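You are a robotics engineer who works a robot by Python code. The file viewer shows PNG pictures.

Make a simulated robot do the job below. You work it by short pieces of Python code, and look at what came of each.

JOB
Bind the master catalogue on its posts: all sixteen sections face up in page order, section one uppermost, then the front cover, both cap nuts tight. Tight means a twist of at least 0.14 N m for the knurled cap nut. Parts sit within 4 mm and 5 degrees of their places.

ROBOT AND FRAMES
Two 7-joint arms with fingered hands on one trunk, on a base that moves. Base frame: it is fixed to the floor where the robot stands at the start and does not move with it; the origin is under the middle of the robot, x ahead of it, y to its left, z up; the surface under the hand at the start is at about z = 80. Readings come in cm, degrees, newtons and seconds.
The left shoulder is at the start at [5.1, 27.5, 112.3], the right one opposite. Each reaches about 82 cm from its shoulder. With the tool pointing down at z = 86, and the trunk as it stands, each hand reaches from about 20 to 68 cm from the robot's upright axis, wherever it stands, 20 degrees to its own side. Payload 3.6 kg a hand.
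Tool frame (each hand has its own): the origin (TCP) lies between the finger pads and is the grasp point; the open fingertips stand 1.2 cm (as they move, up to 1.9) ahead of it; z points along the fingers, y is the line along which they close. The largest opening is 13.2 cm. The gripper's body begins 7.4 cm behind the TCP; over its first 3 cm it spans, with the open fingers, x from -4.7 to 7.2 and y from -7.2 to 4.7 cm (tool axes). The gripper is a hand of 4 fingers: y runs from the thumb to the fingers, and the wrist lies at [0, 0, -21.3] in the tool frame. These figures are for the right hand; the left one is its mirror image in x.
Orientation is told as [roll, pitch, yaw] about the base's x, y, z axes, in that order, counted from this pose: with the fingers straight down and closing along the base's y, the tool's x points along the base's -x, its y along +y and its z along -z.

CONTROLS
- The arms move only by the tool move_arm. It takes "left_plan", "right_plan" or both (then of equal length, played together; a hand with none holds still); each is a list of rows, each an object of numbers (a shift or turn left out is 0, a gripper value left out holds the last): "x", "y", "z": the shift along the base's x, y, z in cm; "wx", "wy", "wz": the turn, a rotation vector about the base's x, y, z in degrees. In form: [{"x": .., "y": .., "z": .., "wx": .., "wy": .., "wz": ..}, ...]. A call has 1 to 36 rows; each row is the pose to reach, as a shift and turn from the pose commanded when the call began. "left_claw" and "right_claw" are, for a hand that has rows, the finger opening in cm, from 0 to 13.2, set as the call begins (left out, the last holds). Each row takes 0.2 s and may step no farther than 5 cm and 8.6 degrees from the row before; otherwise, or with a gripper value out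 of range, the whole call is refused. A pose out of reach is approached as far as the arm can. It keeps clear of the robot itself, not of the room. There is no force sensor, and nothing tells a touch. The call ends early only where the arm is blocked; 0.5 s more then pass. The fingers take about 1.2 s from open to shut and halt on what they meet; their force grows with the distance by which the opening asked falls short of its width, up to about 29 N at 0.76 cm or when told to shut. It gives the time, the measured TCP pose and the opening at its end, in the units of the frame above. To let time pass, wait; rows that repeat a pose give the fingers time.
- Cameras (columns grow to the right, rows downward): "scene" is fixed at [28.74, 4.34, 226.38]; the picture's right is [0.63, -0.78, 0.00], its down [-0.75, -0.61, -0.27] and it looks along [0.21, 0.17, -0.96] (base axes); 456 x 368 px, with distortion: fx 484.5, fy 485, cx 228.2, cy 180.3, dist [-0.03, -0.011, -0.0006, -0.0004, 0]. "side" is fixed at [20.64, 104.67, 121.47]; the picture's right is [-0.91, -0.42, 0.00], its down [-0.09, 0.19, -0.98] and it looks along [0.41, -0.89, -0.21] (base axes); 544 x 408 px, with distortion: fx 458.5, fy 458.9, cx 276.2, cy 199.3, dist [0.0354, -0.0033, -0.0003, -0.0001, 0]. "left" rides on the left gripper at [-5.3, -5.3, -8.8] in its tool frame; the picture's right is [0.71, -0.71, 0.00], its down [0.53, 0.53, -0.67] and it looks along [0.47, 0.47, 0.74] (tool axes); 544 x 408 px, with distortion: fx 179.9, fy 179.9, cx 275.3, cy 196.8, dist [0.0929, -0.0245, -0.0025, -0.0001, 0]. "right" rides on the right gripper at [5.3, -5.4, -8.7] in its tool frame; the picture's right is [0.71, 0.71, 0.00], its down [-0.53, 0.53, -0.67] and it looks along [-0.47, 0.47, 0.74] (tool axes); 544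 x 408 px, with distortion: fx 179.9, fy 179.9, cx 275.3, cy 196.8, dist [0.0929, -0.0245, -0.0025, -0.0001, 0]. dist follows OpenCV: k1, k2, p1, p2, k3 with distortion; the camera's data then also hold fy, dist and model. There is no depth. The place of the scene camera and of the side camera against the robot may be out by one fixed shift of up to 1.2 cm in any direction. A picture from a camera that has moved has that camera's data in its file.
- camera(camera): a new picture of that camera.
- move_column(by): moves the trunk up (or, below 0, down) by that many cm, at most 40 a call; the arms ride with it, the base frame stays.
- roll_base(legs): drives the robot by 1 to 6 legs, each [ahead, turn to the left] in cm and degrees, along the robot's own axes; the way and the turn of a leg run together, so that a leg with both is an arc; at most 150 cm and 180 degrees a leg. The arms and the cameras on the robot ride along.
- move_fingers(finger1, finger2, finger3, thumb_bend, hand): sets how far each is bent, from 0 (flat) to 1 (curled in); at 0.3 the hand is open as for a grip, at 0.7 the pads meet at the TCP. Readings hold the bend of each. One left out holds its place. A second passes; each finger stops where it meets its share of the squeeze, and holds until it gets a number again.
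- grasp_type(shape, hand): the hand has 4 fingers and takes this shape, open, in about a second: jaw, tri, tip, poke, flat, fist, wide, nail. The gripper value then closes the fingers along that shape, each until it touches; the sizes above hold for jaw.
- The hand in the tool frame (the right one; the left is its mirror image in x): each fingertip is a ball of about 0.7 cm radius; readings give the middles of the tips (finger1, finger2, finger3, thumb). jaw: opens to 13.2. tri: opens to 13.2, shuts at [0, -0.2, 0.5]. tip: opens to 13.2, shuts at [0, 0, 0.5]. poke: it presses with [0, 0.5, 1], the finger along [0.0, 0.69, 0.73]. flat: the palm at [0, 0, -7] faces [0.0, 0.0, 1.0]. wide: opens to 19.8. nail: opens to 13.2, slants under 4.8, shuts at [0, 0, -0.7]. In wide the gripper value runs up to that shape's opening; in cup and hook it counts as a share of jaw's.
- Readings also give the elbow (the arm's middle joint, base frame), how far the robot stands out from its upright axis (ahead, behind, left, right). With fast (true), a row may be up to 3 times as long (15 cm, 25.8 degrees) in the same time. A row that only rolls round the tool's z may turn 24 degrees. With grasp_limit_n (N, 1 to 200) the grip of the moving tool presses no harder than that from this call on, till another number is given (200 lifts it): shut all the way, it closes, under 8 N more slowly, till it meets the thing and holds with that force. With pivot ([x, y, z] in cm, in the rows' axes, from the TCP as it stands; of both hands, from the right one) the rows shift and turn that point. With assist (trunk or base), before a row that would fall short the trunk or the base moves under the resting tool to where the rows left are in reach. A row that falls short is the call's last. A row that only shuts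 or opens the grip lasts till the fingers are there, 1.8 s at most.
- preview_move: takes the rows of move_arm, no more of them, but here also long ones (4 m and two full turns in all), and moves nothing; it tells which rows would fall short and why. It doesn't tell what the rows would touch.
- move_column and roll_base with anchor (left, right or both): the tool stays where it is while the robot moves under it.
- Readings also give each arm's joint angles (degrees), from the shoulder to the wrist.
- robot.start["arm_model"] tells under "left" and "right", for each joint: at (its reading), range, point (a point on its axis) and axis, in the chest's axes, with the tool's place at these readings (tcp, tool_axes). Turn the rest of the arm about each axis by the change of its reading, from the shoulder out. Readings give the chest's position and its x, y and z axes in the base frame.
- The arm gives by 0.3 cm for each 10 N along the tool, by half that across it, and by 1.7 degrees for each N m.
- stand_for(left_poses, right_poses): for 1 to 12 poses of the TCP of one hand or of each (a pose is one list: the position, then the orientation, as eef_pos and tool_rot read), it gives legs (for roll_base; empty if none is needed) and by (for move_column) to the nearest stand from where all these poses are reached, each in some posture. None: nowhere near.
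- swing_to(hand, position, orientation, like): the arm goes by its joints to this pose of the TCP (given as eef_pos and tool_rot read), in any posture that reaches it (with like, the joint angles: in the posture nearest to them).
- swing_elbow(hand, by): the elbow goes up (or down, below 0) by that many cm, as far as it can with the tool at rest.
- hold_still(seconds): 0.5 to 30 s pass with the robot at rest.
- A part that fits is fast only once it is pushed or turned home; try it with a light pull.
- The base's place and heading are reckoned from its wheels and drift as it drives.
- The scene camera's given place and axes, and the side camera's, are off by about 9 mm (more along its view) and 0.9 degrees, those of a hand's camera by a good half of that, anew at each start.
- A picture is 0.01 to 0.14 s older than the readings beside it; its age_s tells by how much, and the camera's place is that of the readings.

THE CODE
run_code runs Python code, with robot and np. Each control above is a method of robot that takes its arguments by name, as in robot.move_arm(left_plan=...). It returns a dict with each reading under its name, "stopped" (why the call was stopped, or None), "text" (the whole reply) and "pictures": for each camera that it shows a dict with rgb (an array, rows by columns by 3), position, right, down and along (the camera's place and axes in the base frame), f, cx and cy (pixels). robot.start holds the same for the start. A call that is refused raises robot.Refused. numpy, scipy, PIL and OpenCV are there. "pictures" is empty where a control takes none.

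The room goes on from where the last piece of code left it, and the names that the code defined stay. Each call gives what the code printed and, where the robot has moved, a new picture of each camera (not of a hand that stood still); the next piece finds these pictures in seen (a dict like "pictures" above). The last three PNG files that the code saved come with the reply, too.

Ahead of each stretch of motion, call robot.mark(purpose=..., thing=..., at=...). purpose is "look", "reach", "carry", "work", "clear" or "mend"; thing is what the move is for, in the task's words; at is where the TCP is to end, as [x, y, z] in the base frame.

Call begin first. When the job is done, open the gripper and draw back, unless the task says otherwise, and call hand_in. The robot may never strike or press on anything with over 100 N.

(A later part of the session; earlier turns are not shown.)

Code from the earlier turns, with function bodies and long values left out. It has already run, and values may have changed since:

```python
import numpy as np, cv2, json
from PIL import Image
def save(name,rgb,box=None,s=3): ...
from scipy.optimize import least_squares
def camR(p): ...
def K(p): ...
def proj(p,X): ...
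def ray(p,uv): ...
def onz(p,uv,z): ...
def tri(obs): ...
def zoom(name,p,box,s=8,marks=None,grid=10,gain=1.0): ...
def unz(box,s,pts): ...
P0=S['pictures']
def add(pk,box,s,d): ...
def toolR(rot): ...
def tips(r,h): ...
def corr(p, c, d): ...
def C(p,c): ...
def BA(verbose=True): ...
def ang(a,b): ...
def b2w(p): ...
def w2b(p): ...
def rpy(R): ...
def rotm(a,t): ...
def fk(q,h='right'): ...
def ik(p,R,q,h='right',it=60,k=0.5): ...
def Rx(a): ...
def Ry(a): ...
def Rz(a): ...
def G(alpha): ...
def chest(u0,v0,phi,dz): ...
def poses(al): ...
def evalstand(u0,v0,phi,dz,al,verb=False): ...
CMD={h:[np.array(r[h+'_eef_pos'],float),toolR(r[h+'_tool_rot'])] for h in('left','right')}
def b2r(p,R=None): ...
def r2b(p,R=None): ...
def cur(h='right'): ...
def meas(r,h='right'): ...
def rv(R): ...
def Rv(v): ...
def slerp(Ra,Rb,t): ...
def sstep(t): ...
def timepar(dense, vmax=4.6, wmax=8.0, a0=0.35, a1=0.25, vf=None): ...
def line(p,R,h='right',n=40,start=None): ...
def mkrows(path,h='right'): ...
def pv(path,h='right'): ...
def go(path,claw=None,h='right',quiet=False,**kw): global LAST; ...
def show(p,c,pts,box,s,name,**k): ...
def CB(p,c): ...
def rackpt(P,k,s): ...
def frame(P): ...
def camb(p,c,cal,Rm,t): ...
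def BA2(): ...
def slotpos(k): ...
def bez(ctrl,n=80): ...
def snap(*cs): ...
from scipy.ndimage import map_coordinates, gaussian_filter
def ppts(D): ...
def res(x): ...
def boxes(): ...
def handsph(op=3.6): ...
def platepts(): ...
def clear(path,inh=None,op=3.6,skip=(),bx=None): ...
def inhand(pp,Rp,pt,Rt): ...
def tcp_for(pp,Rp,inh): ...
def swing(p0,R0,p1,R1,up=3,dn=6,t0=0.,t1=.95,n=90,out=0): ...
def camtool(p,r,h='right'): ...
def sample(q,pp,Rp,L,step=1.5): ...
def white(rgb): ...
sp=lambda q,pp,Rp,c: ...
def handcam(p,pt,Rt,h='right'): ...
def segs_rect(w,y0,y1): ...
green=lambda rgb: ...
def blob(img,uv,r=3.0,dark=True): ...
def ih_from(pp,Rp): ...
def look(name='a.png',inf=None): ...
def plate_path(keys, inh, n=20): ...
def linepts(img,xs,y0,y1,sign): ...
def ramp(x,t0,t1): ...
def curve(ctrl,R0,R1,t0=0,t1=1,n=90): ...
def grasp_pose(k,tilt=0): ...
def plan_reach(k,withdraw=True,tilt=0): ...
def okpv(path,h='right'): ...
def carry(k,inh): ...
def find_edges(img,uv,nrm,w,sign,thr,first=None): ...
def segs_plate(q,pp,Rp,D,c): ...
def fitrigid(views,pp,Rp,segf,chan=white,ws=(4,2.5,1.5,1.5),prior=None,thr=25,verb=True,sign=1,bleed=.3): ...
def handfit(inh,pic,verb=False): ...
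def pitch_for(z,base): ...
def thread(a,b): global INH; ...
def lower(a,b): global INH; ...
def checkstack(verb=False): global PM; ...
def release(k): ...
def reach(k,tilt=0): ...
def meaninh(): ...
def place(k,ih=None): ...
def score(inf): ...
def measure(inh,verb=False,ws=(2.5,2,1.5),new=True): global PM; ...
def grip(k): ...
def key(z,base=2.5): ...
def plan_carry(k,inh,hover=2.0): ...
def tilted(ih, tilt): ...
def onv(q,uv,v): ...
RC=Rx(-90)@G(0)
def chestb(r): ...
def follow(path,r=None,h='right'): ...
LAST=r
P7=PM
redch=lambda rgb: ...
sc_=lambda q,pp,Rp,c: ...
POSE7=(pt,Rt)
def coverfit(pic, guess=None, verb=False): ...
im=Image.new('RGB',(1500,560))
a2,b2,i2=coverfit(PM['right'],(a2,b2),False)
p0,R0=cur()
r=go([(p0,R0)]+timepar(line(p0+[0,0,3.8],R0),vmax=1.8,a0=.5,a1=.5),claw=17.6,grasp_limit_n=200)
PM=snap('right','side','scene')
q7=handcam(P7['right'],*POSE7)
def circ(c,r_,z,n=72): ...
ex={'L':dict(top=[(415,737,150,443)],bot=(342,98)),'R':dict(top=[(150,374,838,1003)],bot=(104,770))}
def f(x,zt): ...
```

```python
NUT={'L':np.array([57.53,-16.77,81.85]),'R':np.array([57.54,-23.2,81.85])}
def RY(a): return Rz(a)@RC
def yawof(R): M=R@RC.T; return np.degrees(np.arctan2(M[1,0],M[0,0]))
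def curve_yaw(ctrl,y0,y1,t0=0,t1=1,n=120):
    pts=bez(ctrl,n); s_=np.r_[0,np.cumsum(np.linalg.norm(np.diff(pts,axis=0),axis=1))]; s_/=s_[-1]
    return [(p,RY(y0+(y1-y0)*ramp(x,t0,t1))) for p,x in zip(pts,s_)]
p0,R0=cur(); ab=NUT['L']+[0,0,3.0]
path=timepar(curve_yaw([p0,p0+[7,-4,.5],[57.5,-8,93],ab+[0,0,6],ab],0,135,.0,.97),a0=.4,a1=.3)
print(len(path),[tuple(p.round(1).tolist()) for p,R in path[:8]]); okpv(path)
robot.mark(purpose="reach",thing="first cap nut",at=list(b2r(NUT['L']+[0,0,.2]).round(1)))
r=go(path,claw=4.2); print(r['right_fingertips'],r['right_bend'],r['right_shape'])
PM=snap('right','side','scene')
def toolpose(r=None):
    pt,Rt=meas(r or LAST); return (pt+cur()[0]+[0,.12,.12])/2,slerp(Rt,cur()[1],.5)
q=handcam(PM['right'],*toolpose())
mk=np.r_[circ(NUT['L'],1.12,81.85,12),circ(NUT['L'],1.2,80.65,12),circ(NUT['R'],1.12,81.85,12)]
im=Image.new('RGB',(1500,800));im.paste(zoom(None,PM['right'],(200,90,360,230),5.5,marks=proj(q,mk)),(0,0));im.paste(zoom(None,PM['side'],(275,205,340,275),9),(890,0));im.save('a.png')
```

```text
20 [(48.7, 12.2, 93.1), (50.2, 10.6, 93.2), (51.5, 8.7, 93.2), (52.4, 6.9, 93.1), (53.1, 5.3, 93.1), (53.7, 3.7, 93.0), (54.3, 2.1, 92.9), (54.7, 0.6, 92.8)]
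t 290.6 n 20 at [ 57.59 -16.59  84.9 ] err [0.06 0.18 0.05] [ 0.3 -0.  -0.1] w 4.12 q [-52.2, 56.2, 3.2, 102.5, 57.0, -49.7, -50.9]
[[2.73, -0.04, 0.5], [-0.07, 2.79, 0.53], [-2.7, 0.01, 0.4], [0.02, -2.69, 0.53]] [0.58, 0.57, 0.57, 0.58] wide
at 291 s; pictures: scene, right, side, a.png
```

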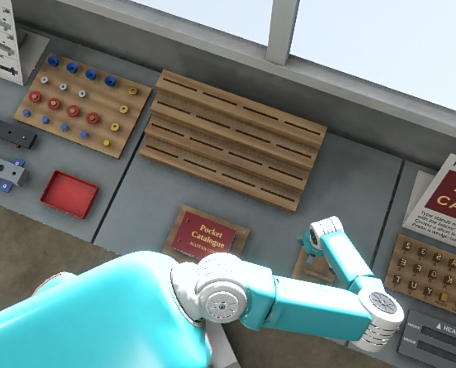

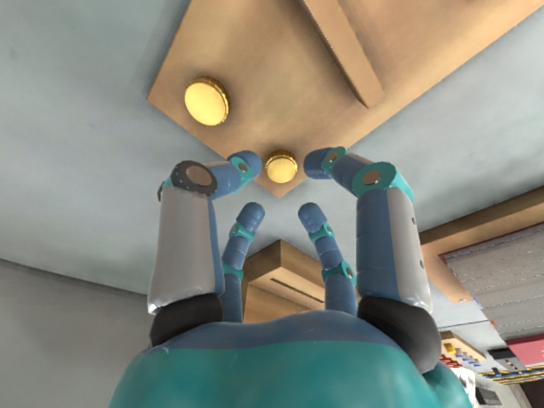

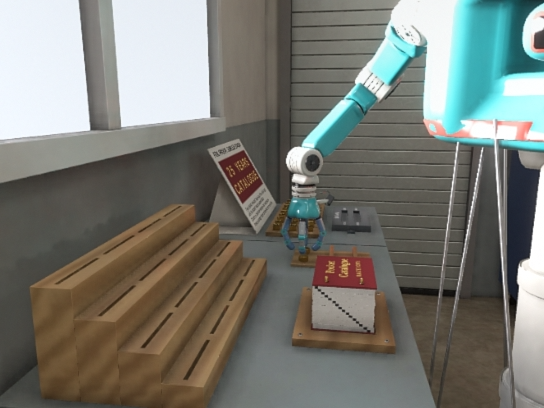

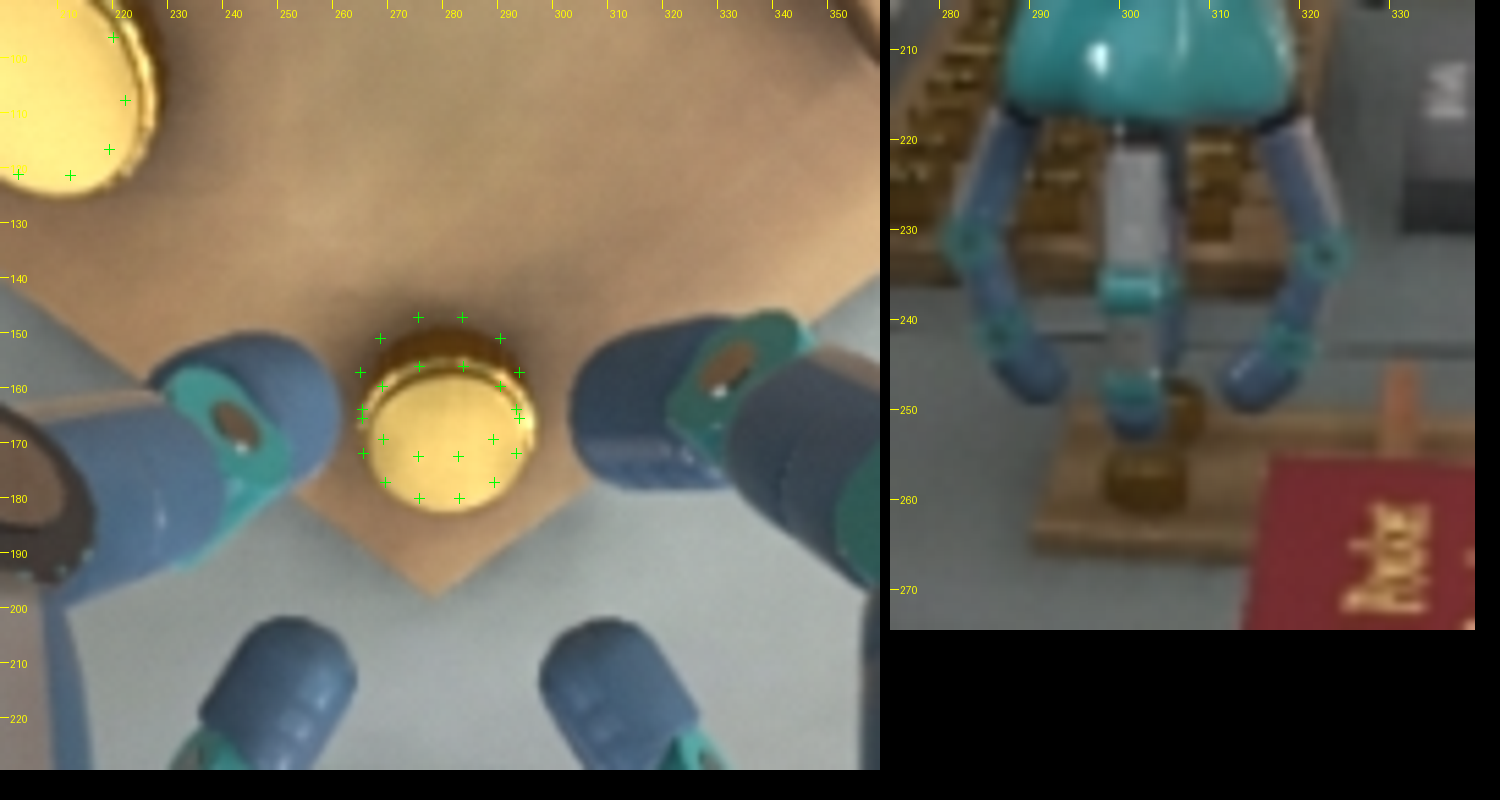

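```python
gn=np.array([57.60,-16.75,82.0])
r=go(timepar(line(gn,RY(135)),vmax=1.4,a0=.5,a1=.4))
r=go([cur()],claw=0); print(r['right_bend'],r['right_fingertips'])
PM=snap('right','side')
im=Image.new('RGB',(1500,800));im.paste(zoom(None,PM['right'],(210,130,350,240),6),(0,0));im.paste(zoom(None,PM['side'],(275,215,340,275),9),(890,0));im.save('a.png')
```

```text
t 291.7 n 4 at [ 57.61 -16.6   82.2 ] err [0.01 0.15 0.2 ] [ 0.1  0.1 -0.2] w 4.12 q [-47.8, 54.0, -0.5, 97.2, 55.7, -48.2, -52.5]
t 293.0 n 1 at [ 57.59 -16.6   82.23] err [-0.01  0.15  0.23] [ 0.1  0.1 -0.2] w 2.01 q [-47.9, 54.0, -0.4, 97.3, 55.7, -48.3, -52.4]
[0.63, 0.65, 0.65, 0.63] [[1.83, 0.03, 0.41], [0.08, 1.53, 0.49], [-1.36, -0.04, 0.55], [-0.09, -1.71, 0.57]]
at 293 s; pictures: scene, right, side, a.png
```

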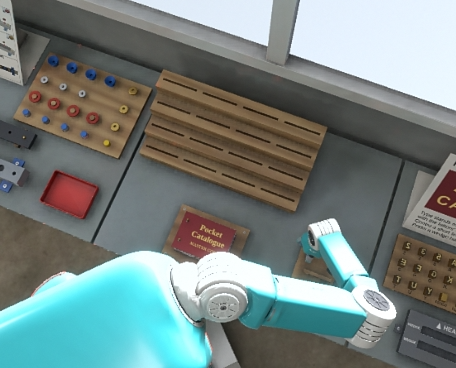

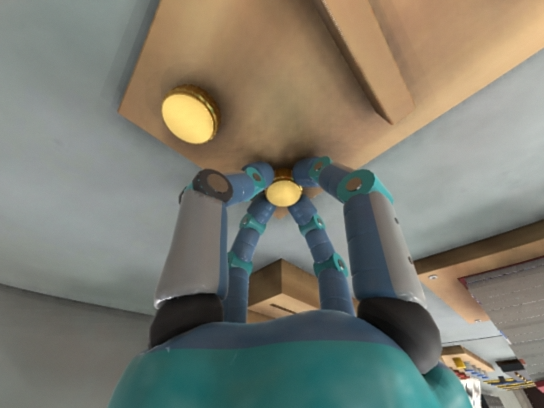

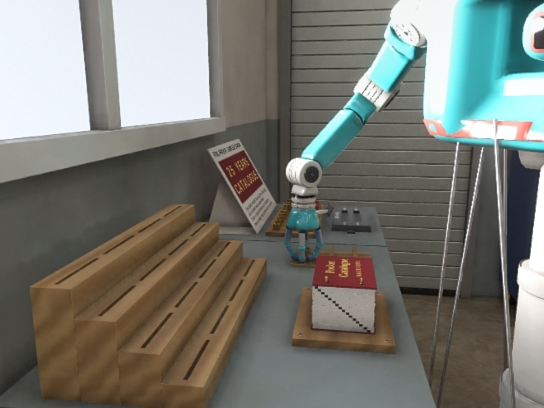

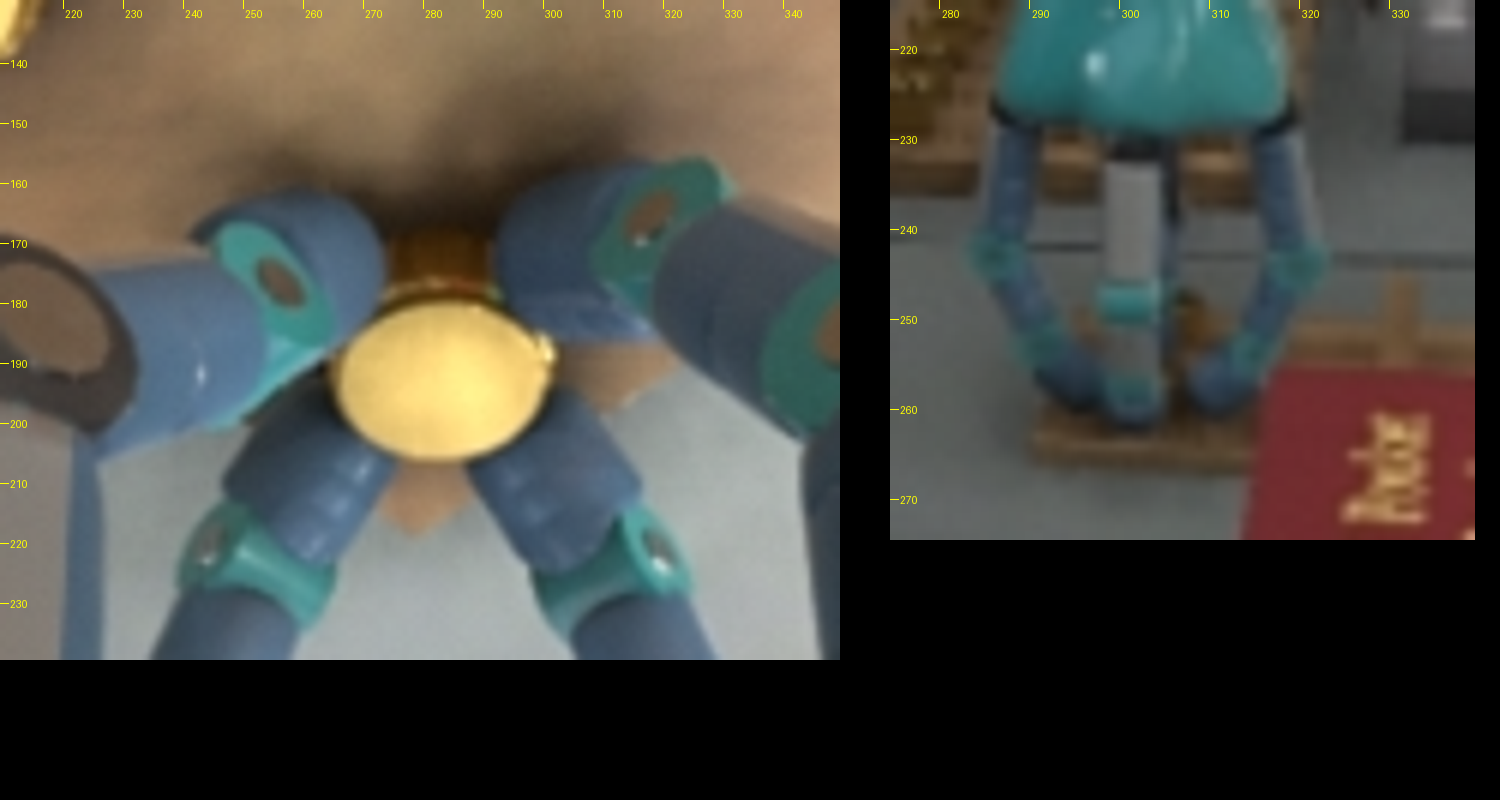

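```python
robot.mark(purpose="carry",thing="first cap nut",at=list(b2r([44.66,19.3,91.3]).round(1)))
r=go(timepar(line(gn+[0,0,2.4],RY(135)),vmax=.9,a0=.6,a1=.9)); print(r['right_bend'],r['right_fingertips'])
PM=snap('right','side')
def nutfit(pic,guess=(0,0,.3),verb=True,r1=1.12):
    # centre of the nut's top face in the tool frame, from its bright outline
    q=handcam(pic,np.zeros(3),np.eye(3)); img=pic['rgb'].astype(float); im=img[...,0]+img[...,1]-1.2*img[...,2]
    x=np.array(guess,float)
    for w in(6,3,2,1.5):
        X=circ(x,r1,x[2],48); uv=proj(q,X); c=proj(q,x)[0]; tg=np.roll(uv,-1,0)-np.roll(uv,1,0); N=np.c_[-tg[:,1],tg[:,0]]; N/=np.linalg.norm(N,axis=1,keepdims=True); N*=np.sign(((uv-c)*N).sum(1))[:,None]
        off,ok=find_edges(im,uv,N,w,1,30,np.ones(48,bool)); U=uv+N*off[:,None]
        s=least_squares(lambda y:((proj(q,circ(y,r1,y[2],48))-U)*N).sum(1)[ok]/.3,x,loss='cauchy'); x=s.x
    if verb: print('  nut top in tool',x.round(2),'inliers',(abs(s.fun)<2).sum(),'rms',np.sqrt(np.median(s.fun**2)).round(2))
    return x,U[ok]
nx,U=nutfit(PM['right'],(.2,-.1,.3))
im=Image.new('RGB',(1500,700));im.paste(zoom(None,PM['right'],(210,130,350,240),6,marks=U),(0,0));im.paste(zoom(None,PM['side'],(275,215,340,275),9),(890,0));im.save('a.png')
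```

```text
t 294.3 n 4 at [ 57.72 -16.65  84.52] err [0.12 0.1  0.12] [ 0.1  0.1 -0.2] w 2.09 q [-51.4, 56.3, 2.3, 101.5, 57.1, -49.3, -51.0]
[0.63, 0.67, 0.67, 0.63] [[1.77, 0.02, 0.49], [-0.07, 1.33, 0.44], [-1.29, 0.04, 0.33], [-0.09, -1.71, 0.57]]
  nut top in tool [ 0.41 -0.28 -0.18] inliers 38 rms 0.87
at 294 s; pictures: scene, right, side, a.png
```

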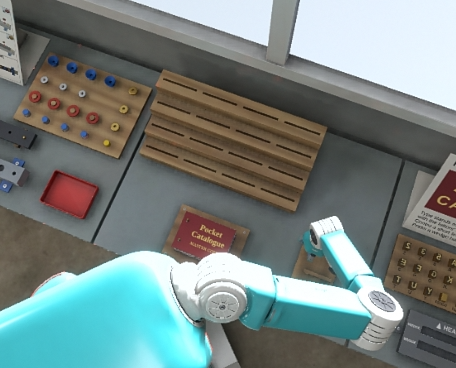

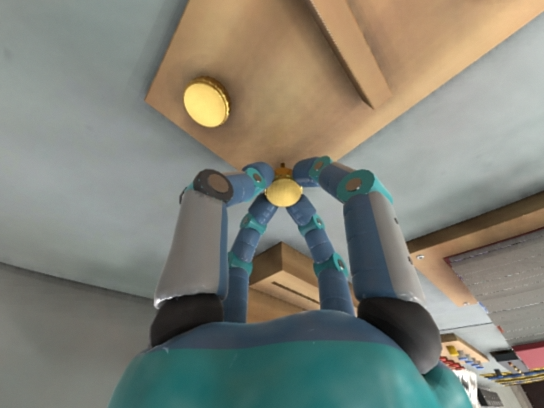

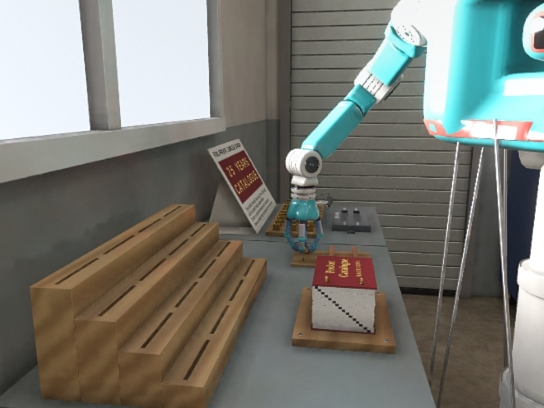

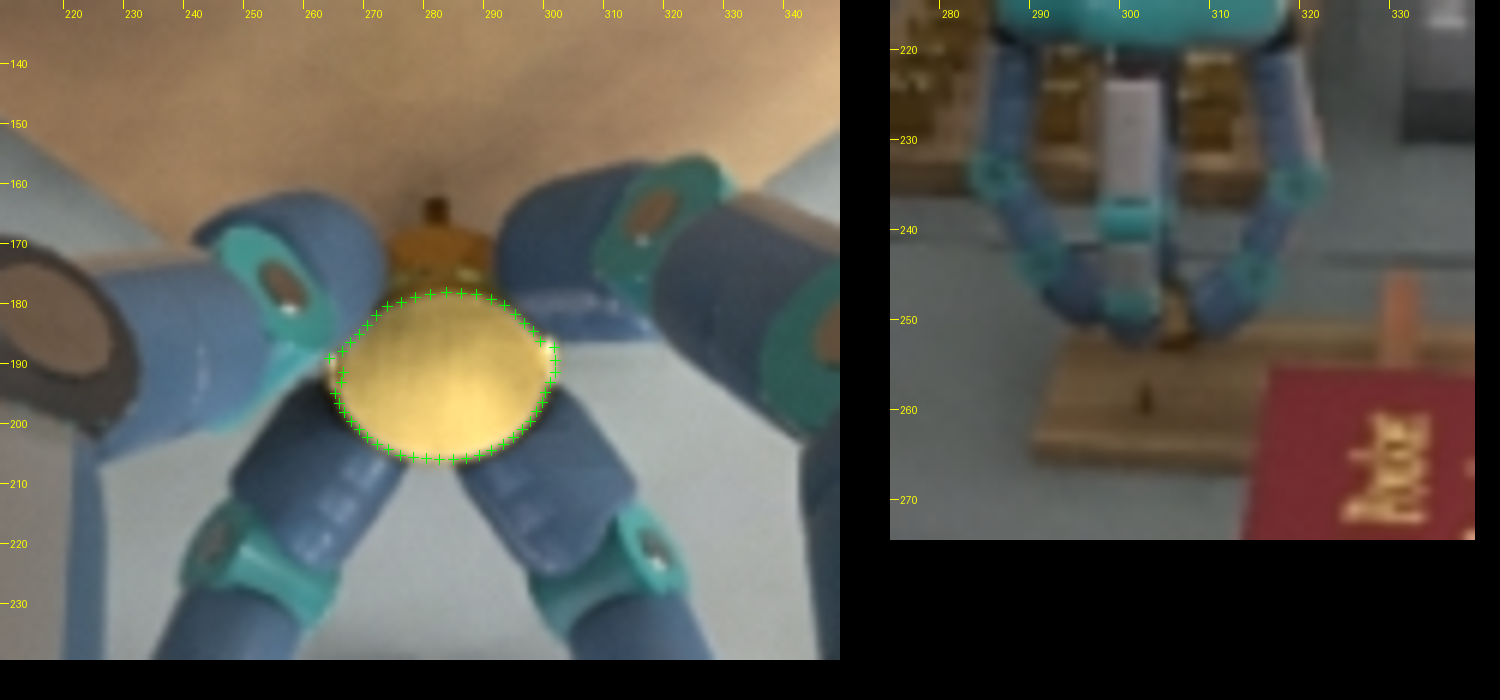

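```python
NX=np.array([.26,-.16,.05]) # nut top centre in tool frame
PF=np.array([50.65,19.30,90.77]); PN=np.array([44.65,19.30,90.77])
BIAS=np.array([0,.12,.13])
def tcp_nut(P,zb,yaw): # command so that the nut's underside is at zb over P
    R=RY(yaw); return np.r_[P[:2],zb]-R@(NX+[0,0,1.2])-BIAS,R
ph,Rh=tcp_nut(PF,92.4,270); p0,R0=cur()
path=timepar(curve_yaw([p0,p0+[0,0,9],[58,-8,96],[56,14,94],ph+[0,0,1.5],ph],135,270,.03,.97),a0=.4,a1=.3)
print(len(path),[tuple(p.round(1).tolist()) for p,R in path[::2]]); okpv(path)
r=go(path); print(r['right_bend'],r['right_fingertips']); print([l for l in r['text'].split('\n') if 'allow' in l])
PM=snap('right','side','scene'); P10=PM; POSE10=toolpose()
nx,U=nutfit(PM['right'],NX)
q=handcam(PM['right'],*POSE10)
mk=np.array([PF,PN,PF-[0,0,1],PN-[0,0,1]])
im=Image.new('RGB',(1500,760));im.paste(zoom(None,PM['right'],(230,130,340,240),6.8,marks=proj(q,mk)),(0,0));im.paste(zoom(None,PM['side'],(300,235,375,300),10,gain=1.4),(750,0));im.save('a.png')
```

```text
20 [(57.6, -16.6, 86.2), (57.6, -13.6, 90.7), (57.3, -9.4, 92.6), (57.0, -5.6, 93.5), (56.5, -2.0, 94.0), (56.0, 1.6, 94.3), (55.3, 5.3, 94.5), (54.4, 9.2, 94.5), (53.0, 13.8, 94.5), (51.0, 18.4, 94.1)]
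t 298.8 n 20 at [50.39 19.45 93.53] err [0.04 0.2  0.01] [0.1 0.1 0.1] w 2.13 q [11.8, 53.6, -48.1, 130.0, 42.4, -91.2, -116.0]
[0.64, 0.66, 0.67, 0.63] [[1.77, 0.02, 0.49], [-0.07, 1.33, 0.44], [-1.29, 0.04, 0.33], [0.06, -1.61, 0.53]]
["right joints allow a turn about the tool's z of: [340.0, -120.0]"]
  nut top in tool [ 0.35 -0.32 -0.2 ] inliers 32 rms 1.01
at 299 s; pictures: scene, right, side, a.png
```

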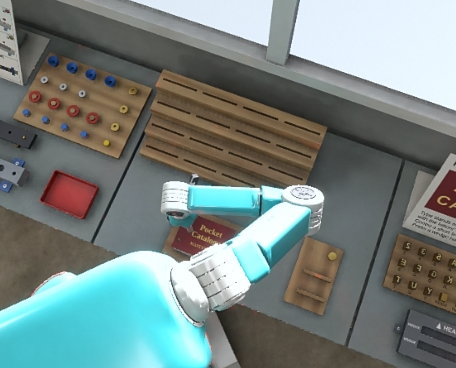

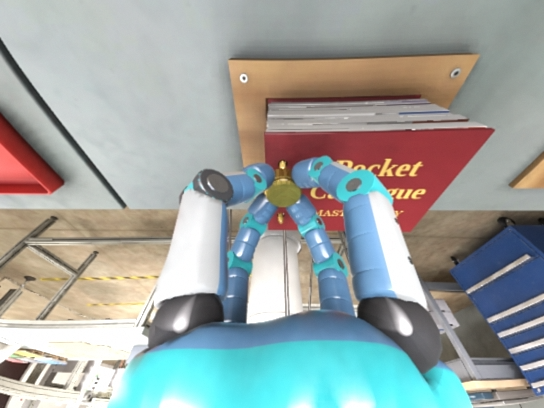

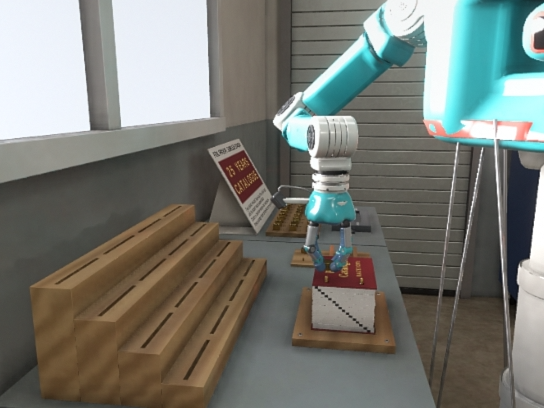

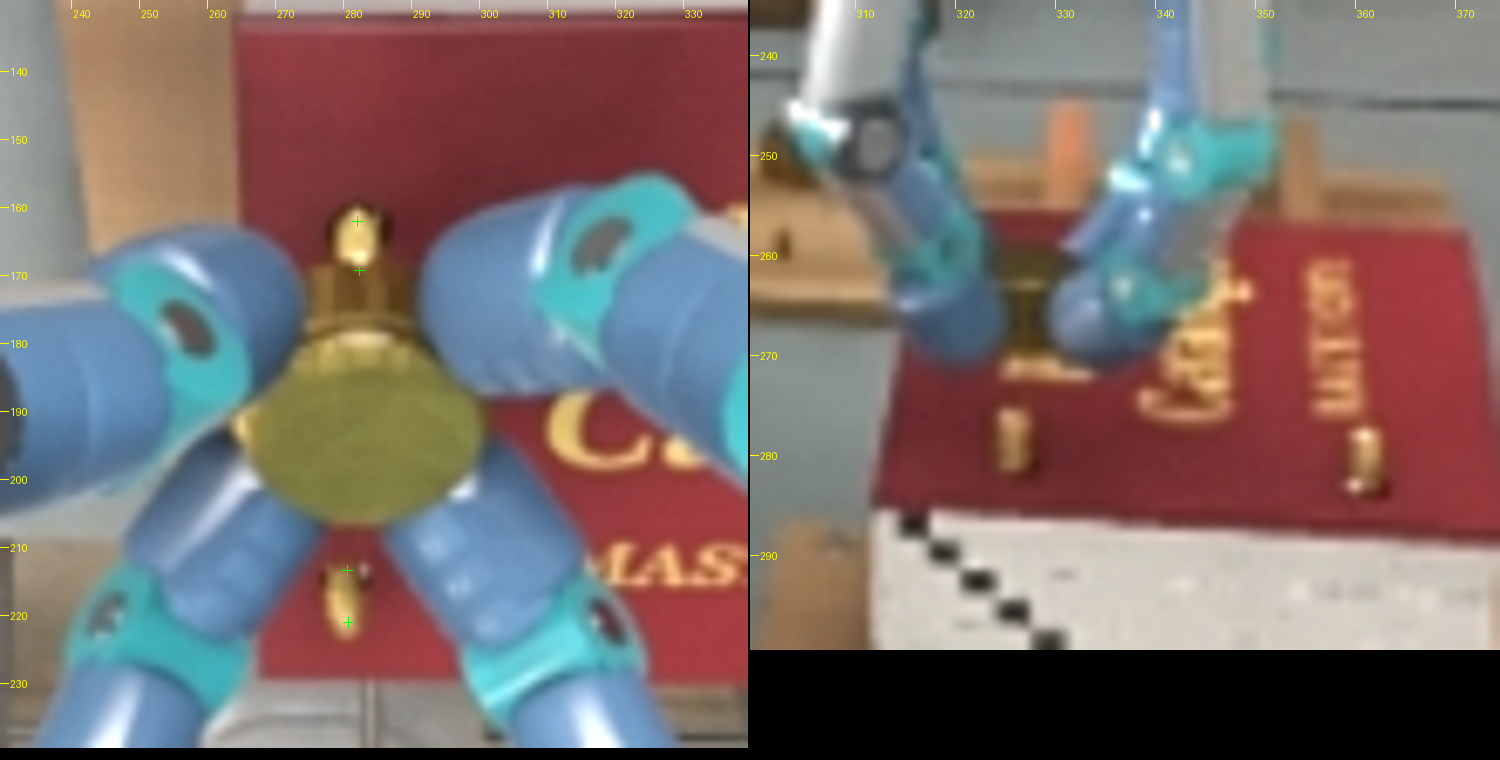

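```python
p0,R0=cur()
r=go(timepar(line(p0+[0,-.03,-2.0],R0),vmax=.7,a0=.7,a1=.4)); print(r['right_bend'],r['right_fingertips'])
def nlook(name='a.png'):
    global PM
    PM=snap('right','side')
    im=Image.new('RGB',(1400,660));im.paste(zoom(None,PM['right'],(230,130,340,240),6),(0,0));im.paste(zoom(None,PM['side'],(305,250,375,305),10,gain=1.5),(670,0));im.save(name)
def camheight(pic):
    # cover pose as the hand camera sees it, with the tool at its commanded pose
    q=handcam(pic,*cur())
    def sg(q,pp,Rp,c):
        w=5.4;y1=1.35;y0=-13.75; L=[]
        return [((w,y0+.5,0),(w,y1-.3,0),(1,0,0),'far'),((-w,y0+.5,0),(-w,y1-.3,0),(-1,0,0),'near'),((-w+.3,y1,0),(w-.3,y1,0),(0,1,0),'spine'),((-w+.3,y0,0),(w-.3,y0,0),(0,-1,0),'fore')]
    return fitrigid({'right':(q,pic['rgb'])},np.array([47.65,19.2,89.65]),np.eye(3),sg,chan=redch,thr=10,ws=(5,3,2,1.5),prior=np.array([1,1,1,.4,.4,2]),verb=False)
nlook(); nutfit(PM['right'],NX); c=camheight(PM['right']); print(c[0],rv(c[1]),c[2]['info'])
sv=[x.copy() for x in CMD['right']]; CMD['right']=list(b2r(p0,R0)); c=camheight(P10['right']); CMD['right']=sv; print('before',c[0],rv(c[1]))
```

```text
t 300.1 n 4 at [50.24 19.33 91.61] err [-0.12  0.11  0.09] [0.1 0.  0. ] w 2.13 q [10.9, 52.8, -49.6, 127.1, 40.3, -88.3, -117.1]
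[0.64, 0.66, 0.67, 0.63] [[1.77, 0.02, 0.49], [-0.07, 1.33, 0.44], [-1.29, 0.04, 0.33], [0.06, -1.61, 0.53]]
  nut top in tool [ 0.3  -0.24 -0.11] inliers 31 rms 1.0
[47.349 18.92  89.417] [-0.062 -0.084 -0.151] {'right': {'far': (35, 0.0), 'fore': (40, 0.0), 'near': (17, -0.0), 'spine': (13, 0.01)}}
before [47.675 19.116 89.854] [ 0.496  0.312 -0.296]
at 300 s; pictures: scene, right, side, a.png
```

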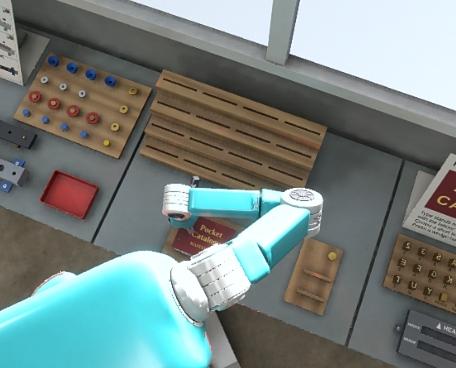

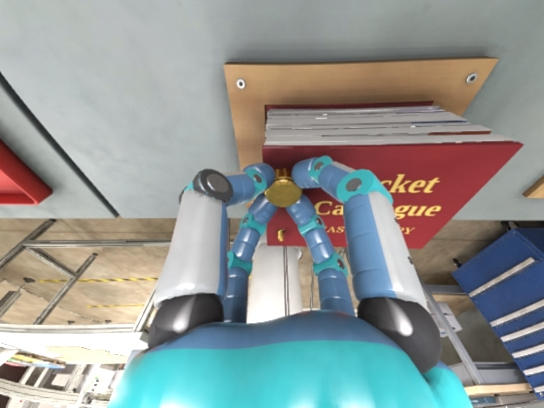

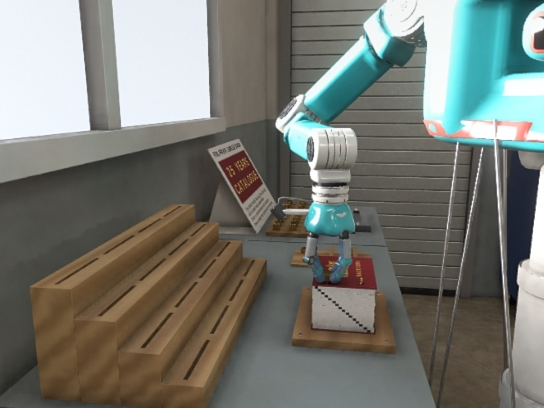

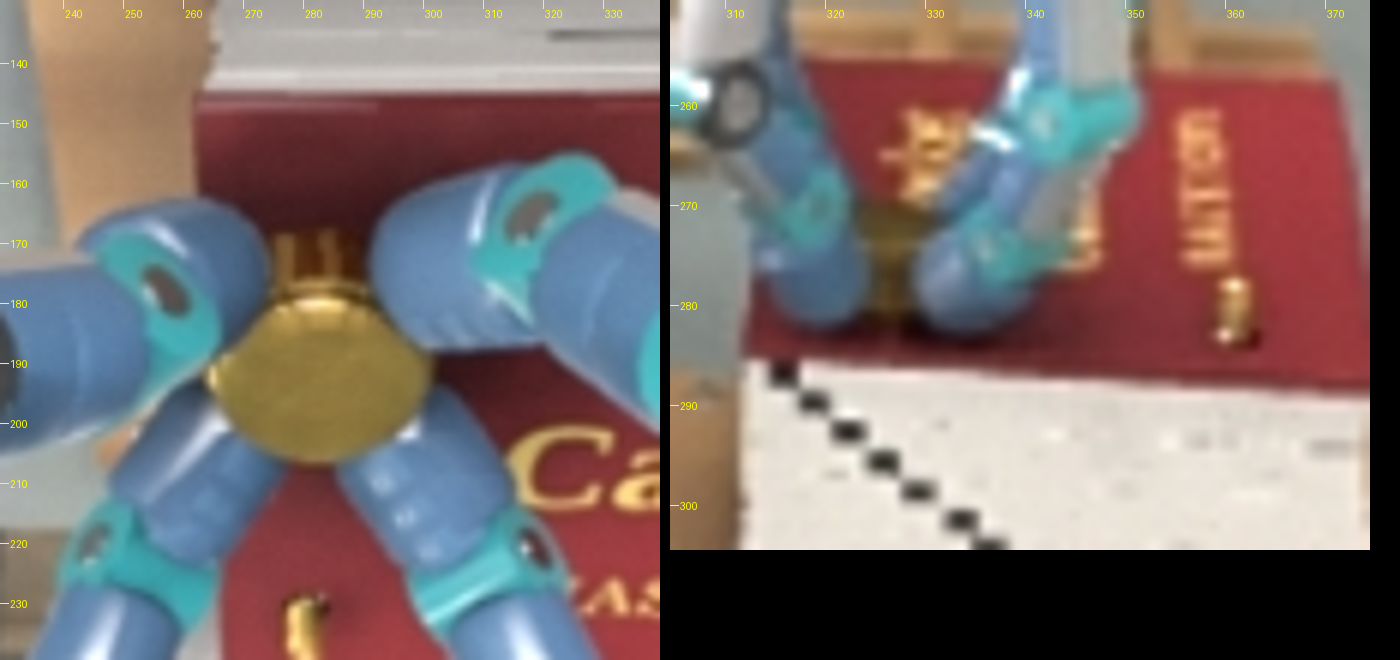

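```python
def shift(A,Bm,box,init=(0,0)):
    x0,y0,x1,y1=box; a=gaussian_filter(A.astype(float),(.6,.6,0)); b_=gaussian_filter(Bm.astype(float),(.6,.6,0)); Y,X=np.mgrid[y0:y1,x0:x1]
    def f(d): return np.concatenate([(map_coordinates(b_[...,k],[Y+d[1],X+d[0]],order=1)*d[2]-a[Y,X,k]).ravel() for k in range(3)])
    return least_squares(f,[init[0],init[1],1],loss='soft_l1',f_scale=8).x[:2]
PA=PM; p0,R0=cur()
r=go([(p0+[0,0,-.2],R0),(p0+[0,0,-.4],R0)]); print(r['right_fingertips'])
nlook()
print('hand moved (cm)',shift(PA['side']['rgb'],PM['side']['rgb'],(312,200,348,222),(0,2))/5.6,'nut in side',shift(PA['side']['rgb'],PM['side']['rgb'],(324,270,329,280),(0,1))/5.39,'nut in hand px',shift(PA['right']['rgb'],PM['right']['rgb'],(272,175,292,208)))
print('earlier',shift(P10['side']['rgb'],PA['side']['rgb'],(312,190,348,212),(0,11))/5.6,shift(P10['right']['rgb'],PA['right']['rgb'],(272,175,292,208)))
```

```text
t 301.1 n 2 at [50.4 19.4 91.5] err [0.05 0.18 0.38] [ 0.1 -0.1  0. ] w 2.19 q [11.0, 52.7, -49.7, 126.8, 40.1, -88.3, -117.2]
[[1.84, 0.01, 0.44], [-0.07, 1.33, 0.44], [-1.29, 0.04, 0.33], [0.07, -1.59, 0.42]]
hand moved (cm) [-0.     0.063] nut in side [-0.007  0.037] nut in hand px [0.053 0.623]
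earlier [-0.091  2.099] [0.261 0.569]
at 301 s; pictures: scene, side, a.png
```

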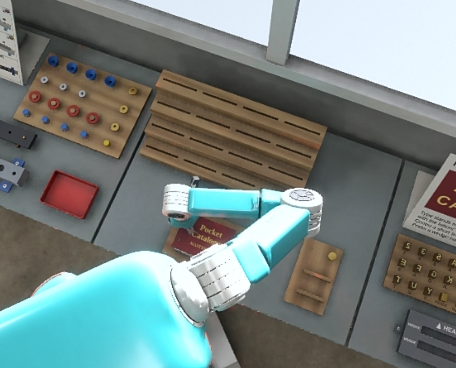

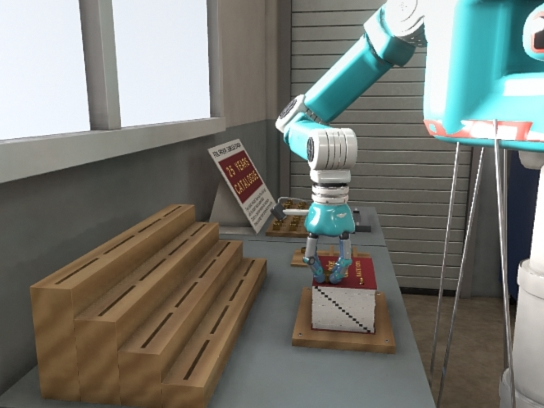

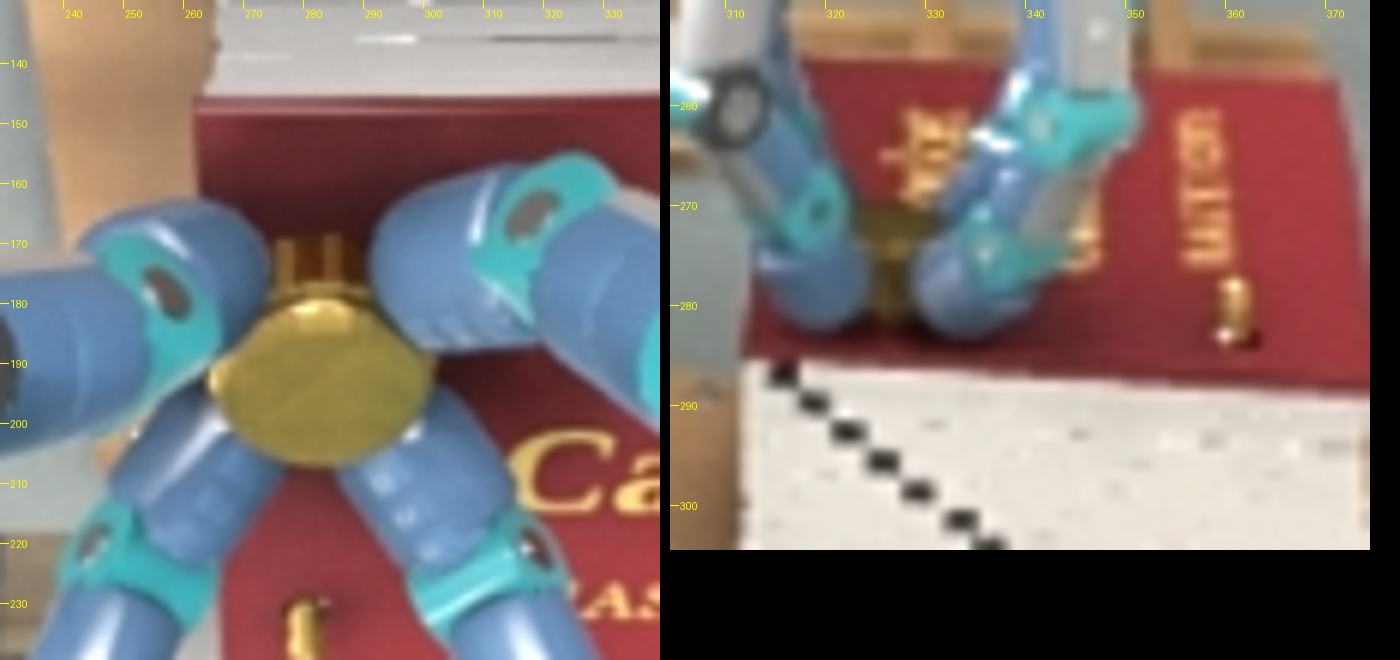

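```python
robot.mark(purpose="work",thing="first cap nut",at=list(b2r(cur()[0]).round(1)))
YAW=270.; NX=np.array([.27,-.17,.05])
AX=cur()[0]+cur()[1]@NX   # commanded nut top centre
def turn(d,dz=0,step=8.0):
    global YAW,AX
    n=max(1,int(np.ceil(abs(d)/step))); path=[]
    for i in range(1,n+1):
        R=RY(YAW-d*i/n); path.append((AX+[0,0,dz*i/n]-R@NX,R))
    YAW-=d; AX=AX+[0,0,dz]
    r=go(path); print('  tips',r['right_fingertips'],[l for l in r['text'].split('\n') if 'allow' in l]); return r
PA=PM; turn(90); nlook()
print('wrist moved',shift(PA['side']['rgb'],PM['side']['rgb'],(310,130,356,170))/5.6,'nut in side',shift(PA['side']['rgb'],PM['side']['rgb'],(324,270,329,280),(0,.5))/5.39,'nut in hand px',shift(PA['right']['rgb'],PM['right']['rgb'],(272,175,292,208)))
```

```text
t 304.0 n 12 at [50.75 19.58 91.58] err [0.02 0.12 0.46] [-0.1 -0.   0.2] w 2.19 q [-3.9, 34.1, -27.9, 125.1, 28.4, -102.4, -48.7]
  tips [[1.84, 0.01, 0.44], [-0.07, 1.33, 0.44], [-1.29, 0.04, 0.33], [0.07, -1.59, 0.42]] ["right joints allow a turn about the tool's z of: [140.0, -210.0]"]
wrist moved [0.037 0.107] nut in side [-0.204 -0.031] nut in hand px [0.785 2.715]
at 304 s; pictures: scene, right, side, a.png
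```

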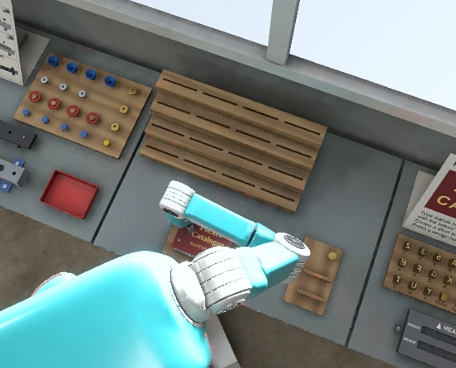

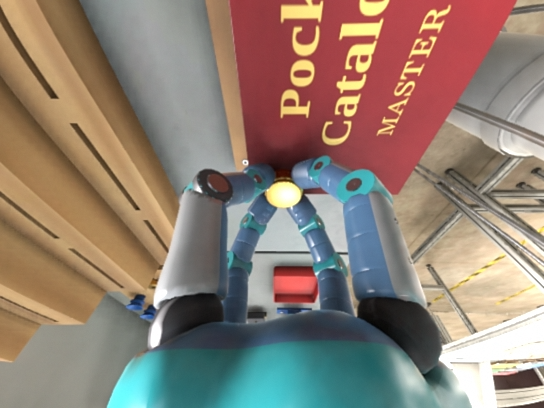

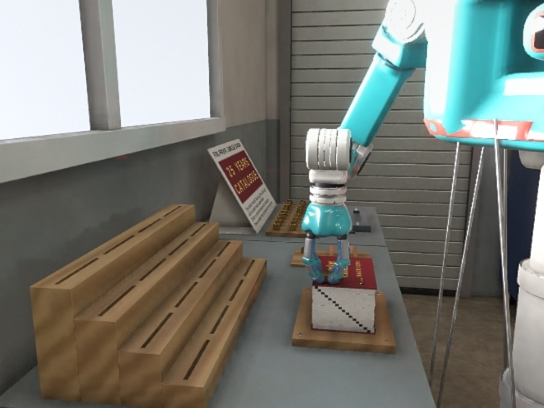

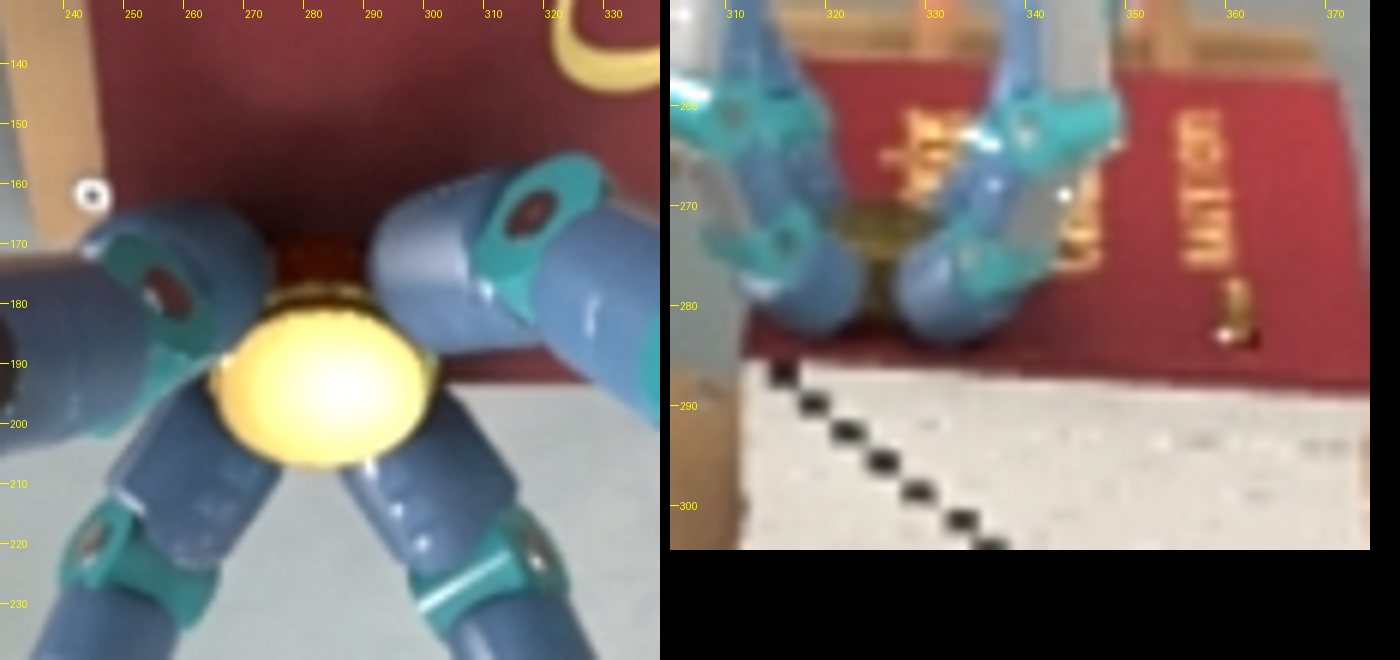

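```python
qs=CB(PM['side'],'side')
for z in (89.7,90.25): print(z,proj(qs,[[50.7,19.36+1.2,z],[50.7,19.36,z],[50.7,19.36-1.12,z+1.2],[50.7,19.36+1.12,z+1.2]]).round(2).tolist())
for P_ in (PA,PM):
    im=P_['side']['rgb'].astype(float); f=(im[...,1]-im[...,2]); 
    print(np.round(f[266:287,324:327].mean(1)).astype(int).tolist())
    print(np.round((im[...,0]-im[...,1])[266:287,324:327].mean(1)).astype(int).tolist())
print(np.round((P10['side']['rgb'].astype(float)@[1,-1,0])[272:287,324:328].mean(1)).astype(int).tolist())
im=Image.new('RGB',(1500,600))
for i,P_ in enumerate((P10,PA,PM)): im.paste(zoom(None,P_['side'],(313,260,338,290),20,gain=2.2,grid=5),(500*i,0))
im.save('a.png')
path=[(AX-RY(YAW-a_)@NX,RY(YAW-a_)) for a_ in range(10,260,10)]; print(pv(path))
```

```text
89.7 [[325.56, 285.02], [325.82, 282.35], [326.19, 273.45], [325.72, 278.2]]
90.25 [[325.62, 281.98], [325.88, 279.35], [326.25, 270.47], [325.78, 275.15]]
[3, 1, 1, 4, 11, 17, 19, 19, 18, 14, 9, 6, 6, 8, 11, 8, 4, 0, -1, 0, 2]
[50, 51, 46, 35, 22, 13, 10, 9, 8, 6, 3, 2, 3, 5, 7, 12, 18, 26, 34, 35, 25]
[3, 0, 0, 5, 12, 18, 22, 25, 25, 21, 15, 10, 7, 6, 7, 7, 4, 1, 0, 2, 4]
[56, 57, 53, 41, 25, 15, 10, 10, 11, 10, 6, 3, 2, 4, 7, 10, 15, 22, 30, 31, 23]
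[40, 46, 45, 42, 37, 35, 33, 32, 30, 32, 38, 45, 48, 42, 27]
every row is in reach
right fingertips at the last pose, as now bent (base frame): [[43.5, 33.4, 90.8], [41.5, 32.2, 90.8], [40.4, 33.8, 90.8], [41.9, 35.2, 90.8]]
at 304 s; pictures: scene, side, a.png
```

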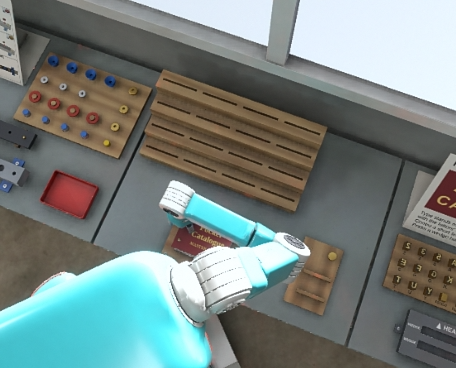

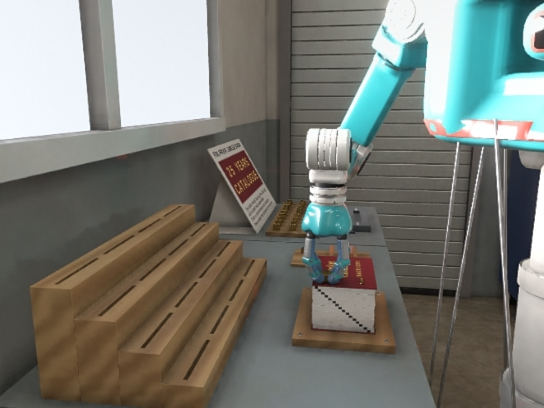

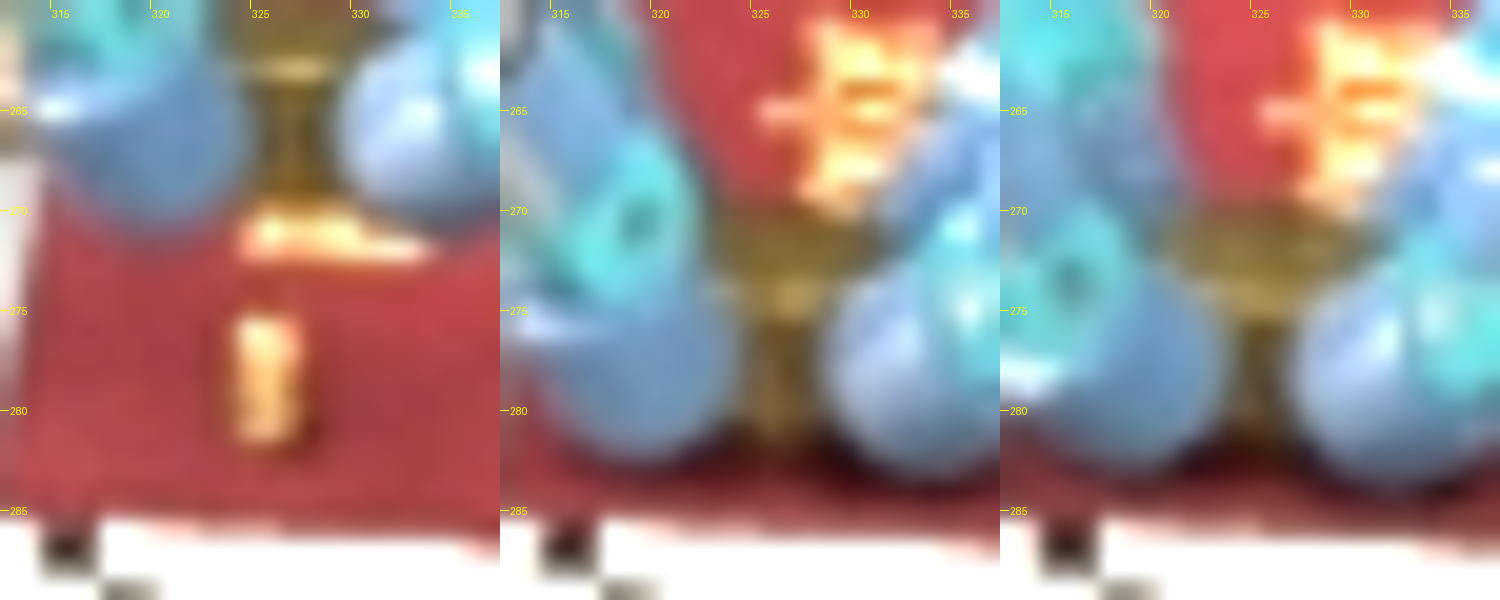

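```python
def nuttop(P_,x=325):
    im=P_['side']['rgb'].astype(float); f=(im[...,0]-im[...,1])[262:280,x-1:x+2].mean(1); hi=np.median(f[:5]); lo=f[8:].min()
    m=(hi+lo)/2; j=np.argmax((f<m)&(np.arange(len(f))>4)); return round(262+j-1+(f[j-1]-m)/(f[j-1]-f[j]),2)
PB=PM; turn(180); nlook(); print([nuttop(p,324) for p in(PA,PB,PM)])
im=Image.new('RGB',(1500,600))
for i,P_ in enumerate((PA,PB,PM)): im.paste(zoom(None,P_['side'],(313,260,338,290),20,gain=2.2,grid=5),(500*i,0))
im.save('b.png')
```

```text
t 309.1 n 23 at [50.55 19.   91.39] err [-0.04  0.17  0.27] [0.4 0.  0. ] w 2.2 q [-14.9, -9.6, 0.6, 125.1, -8.9, -110.3, 81.3]
  tips [[1.84, 0.01, 0.44], [0.07, 1.54, 0.36], [-1.47, 0.01, 0.45], [0.07, -1.59, 0.42]] ["right joints allow a turn about the tool's z of: [0.0, -360.0]"]
[np.float64(268.94), np.float64(269.68), np.float64(268.44)]
at 309 s; pictures: scene, right, side, a.png, b.png
```

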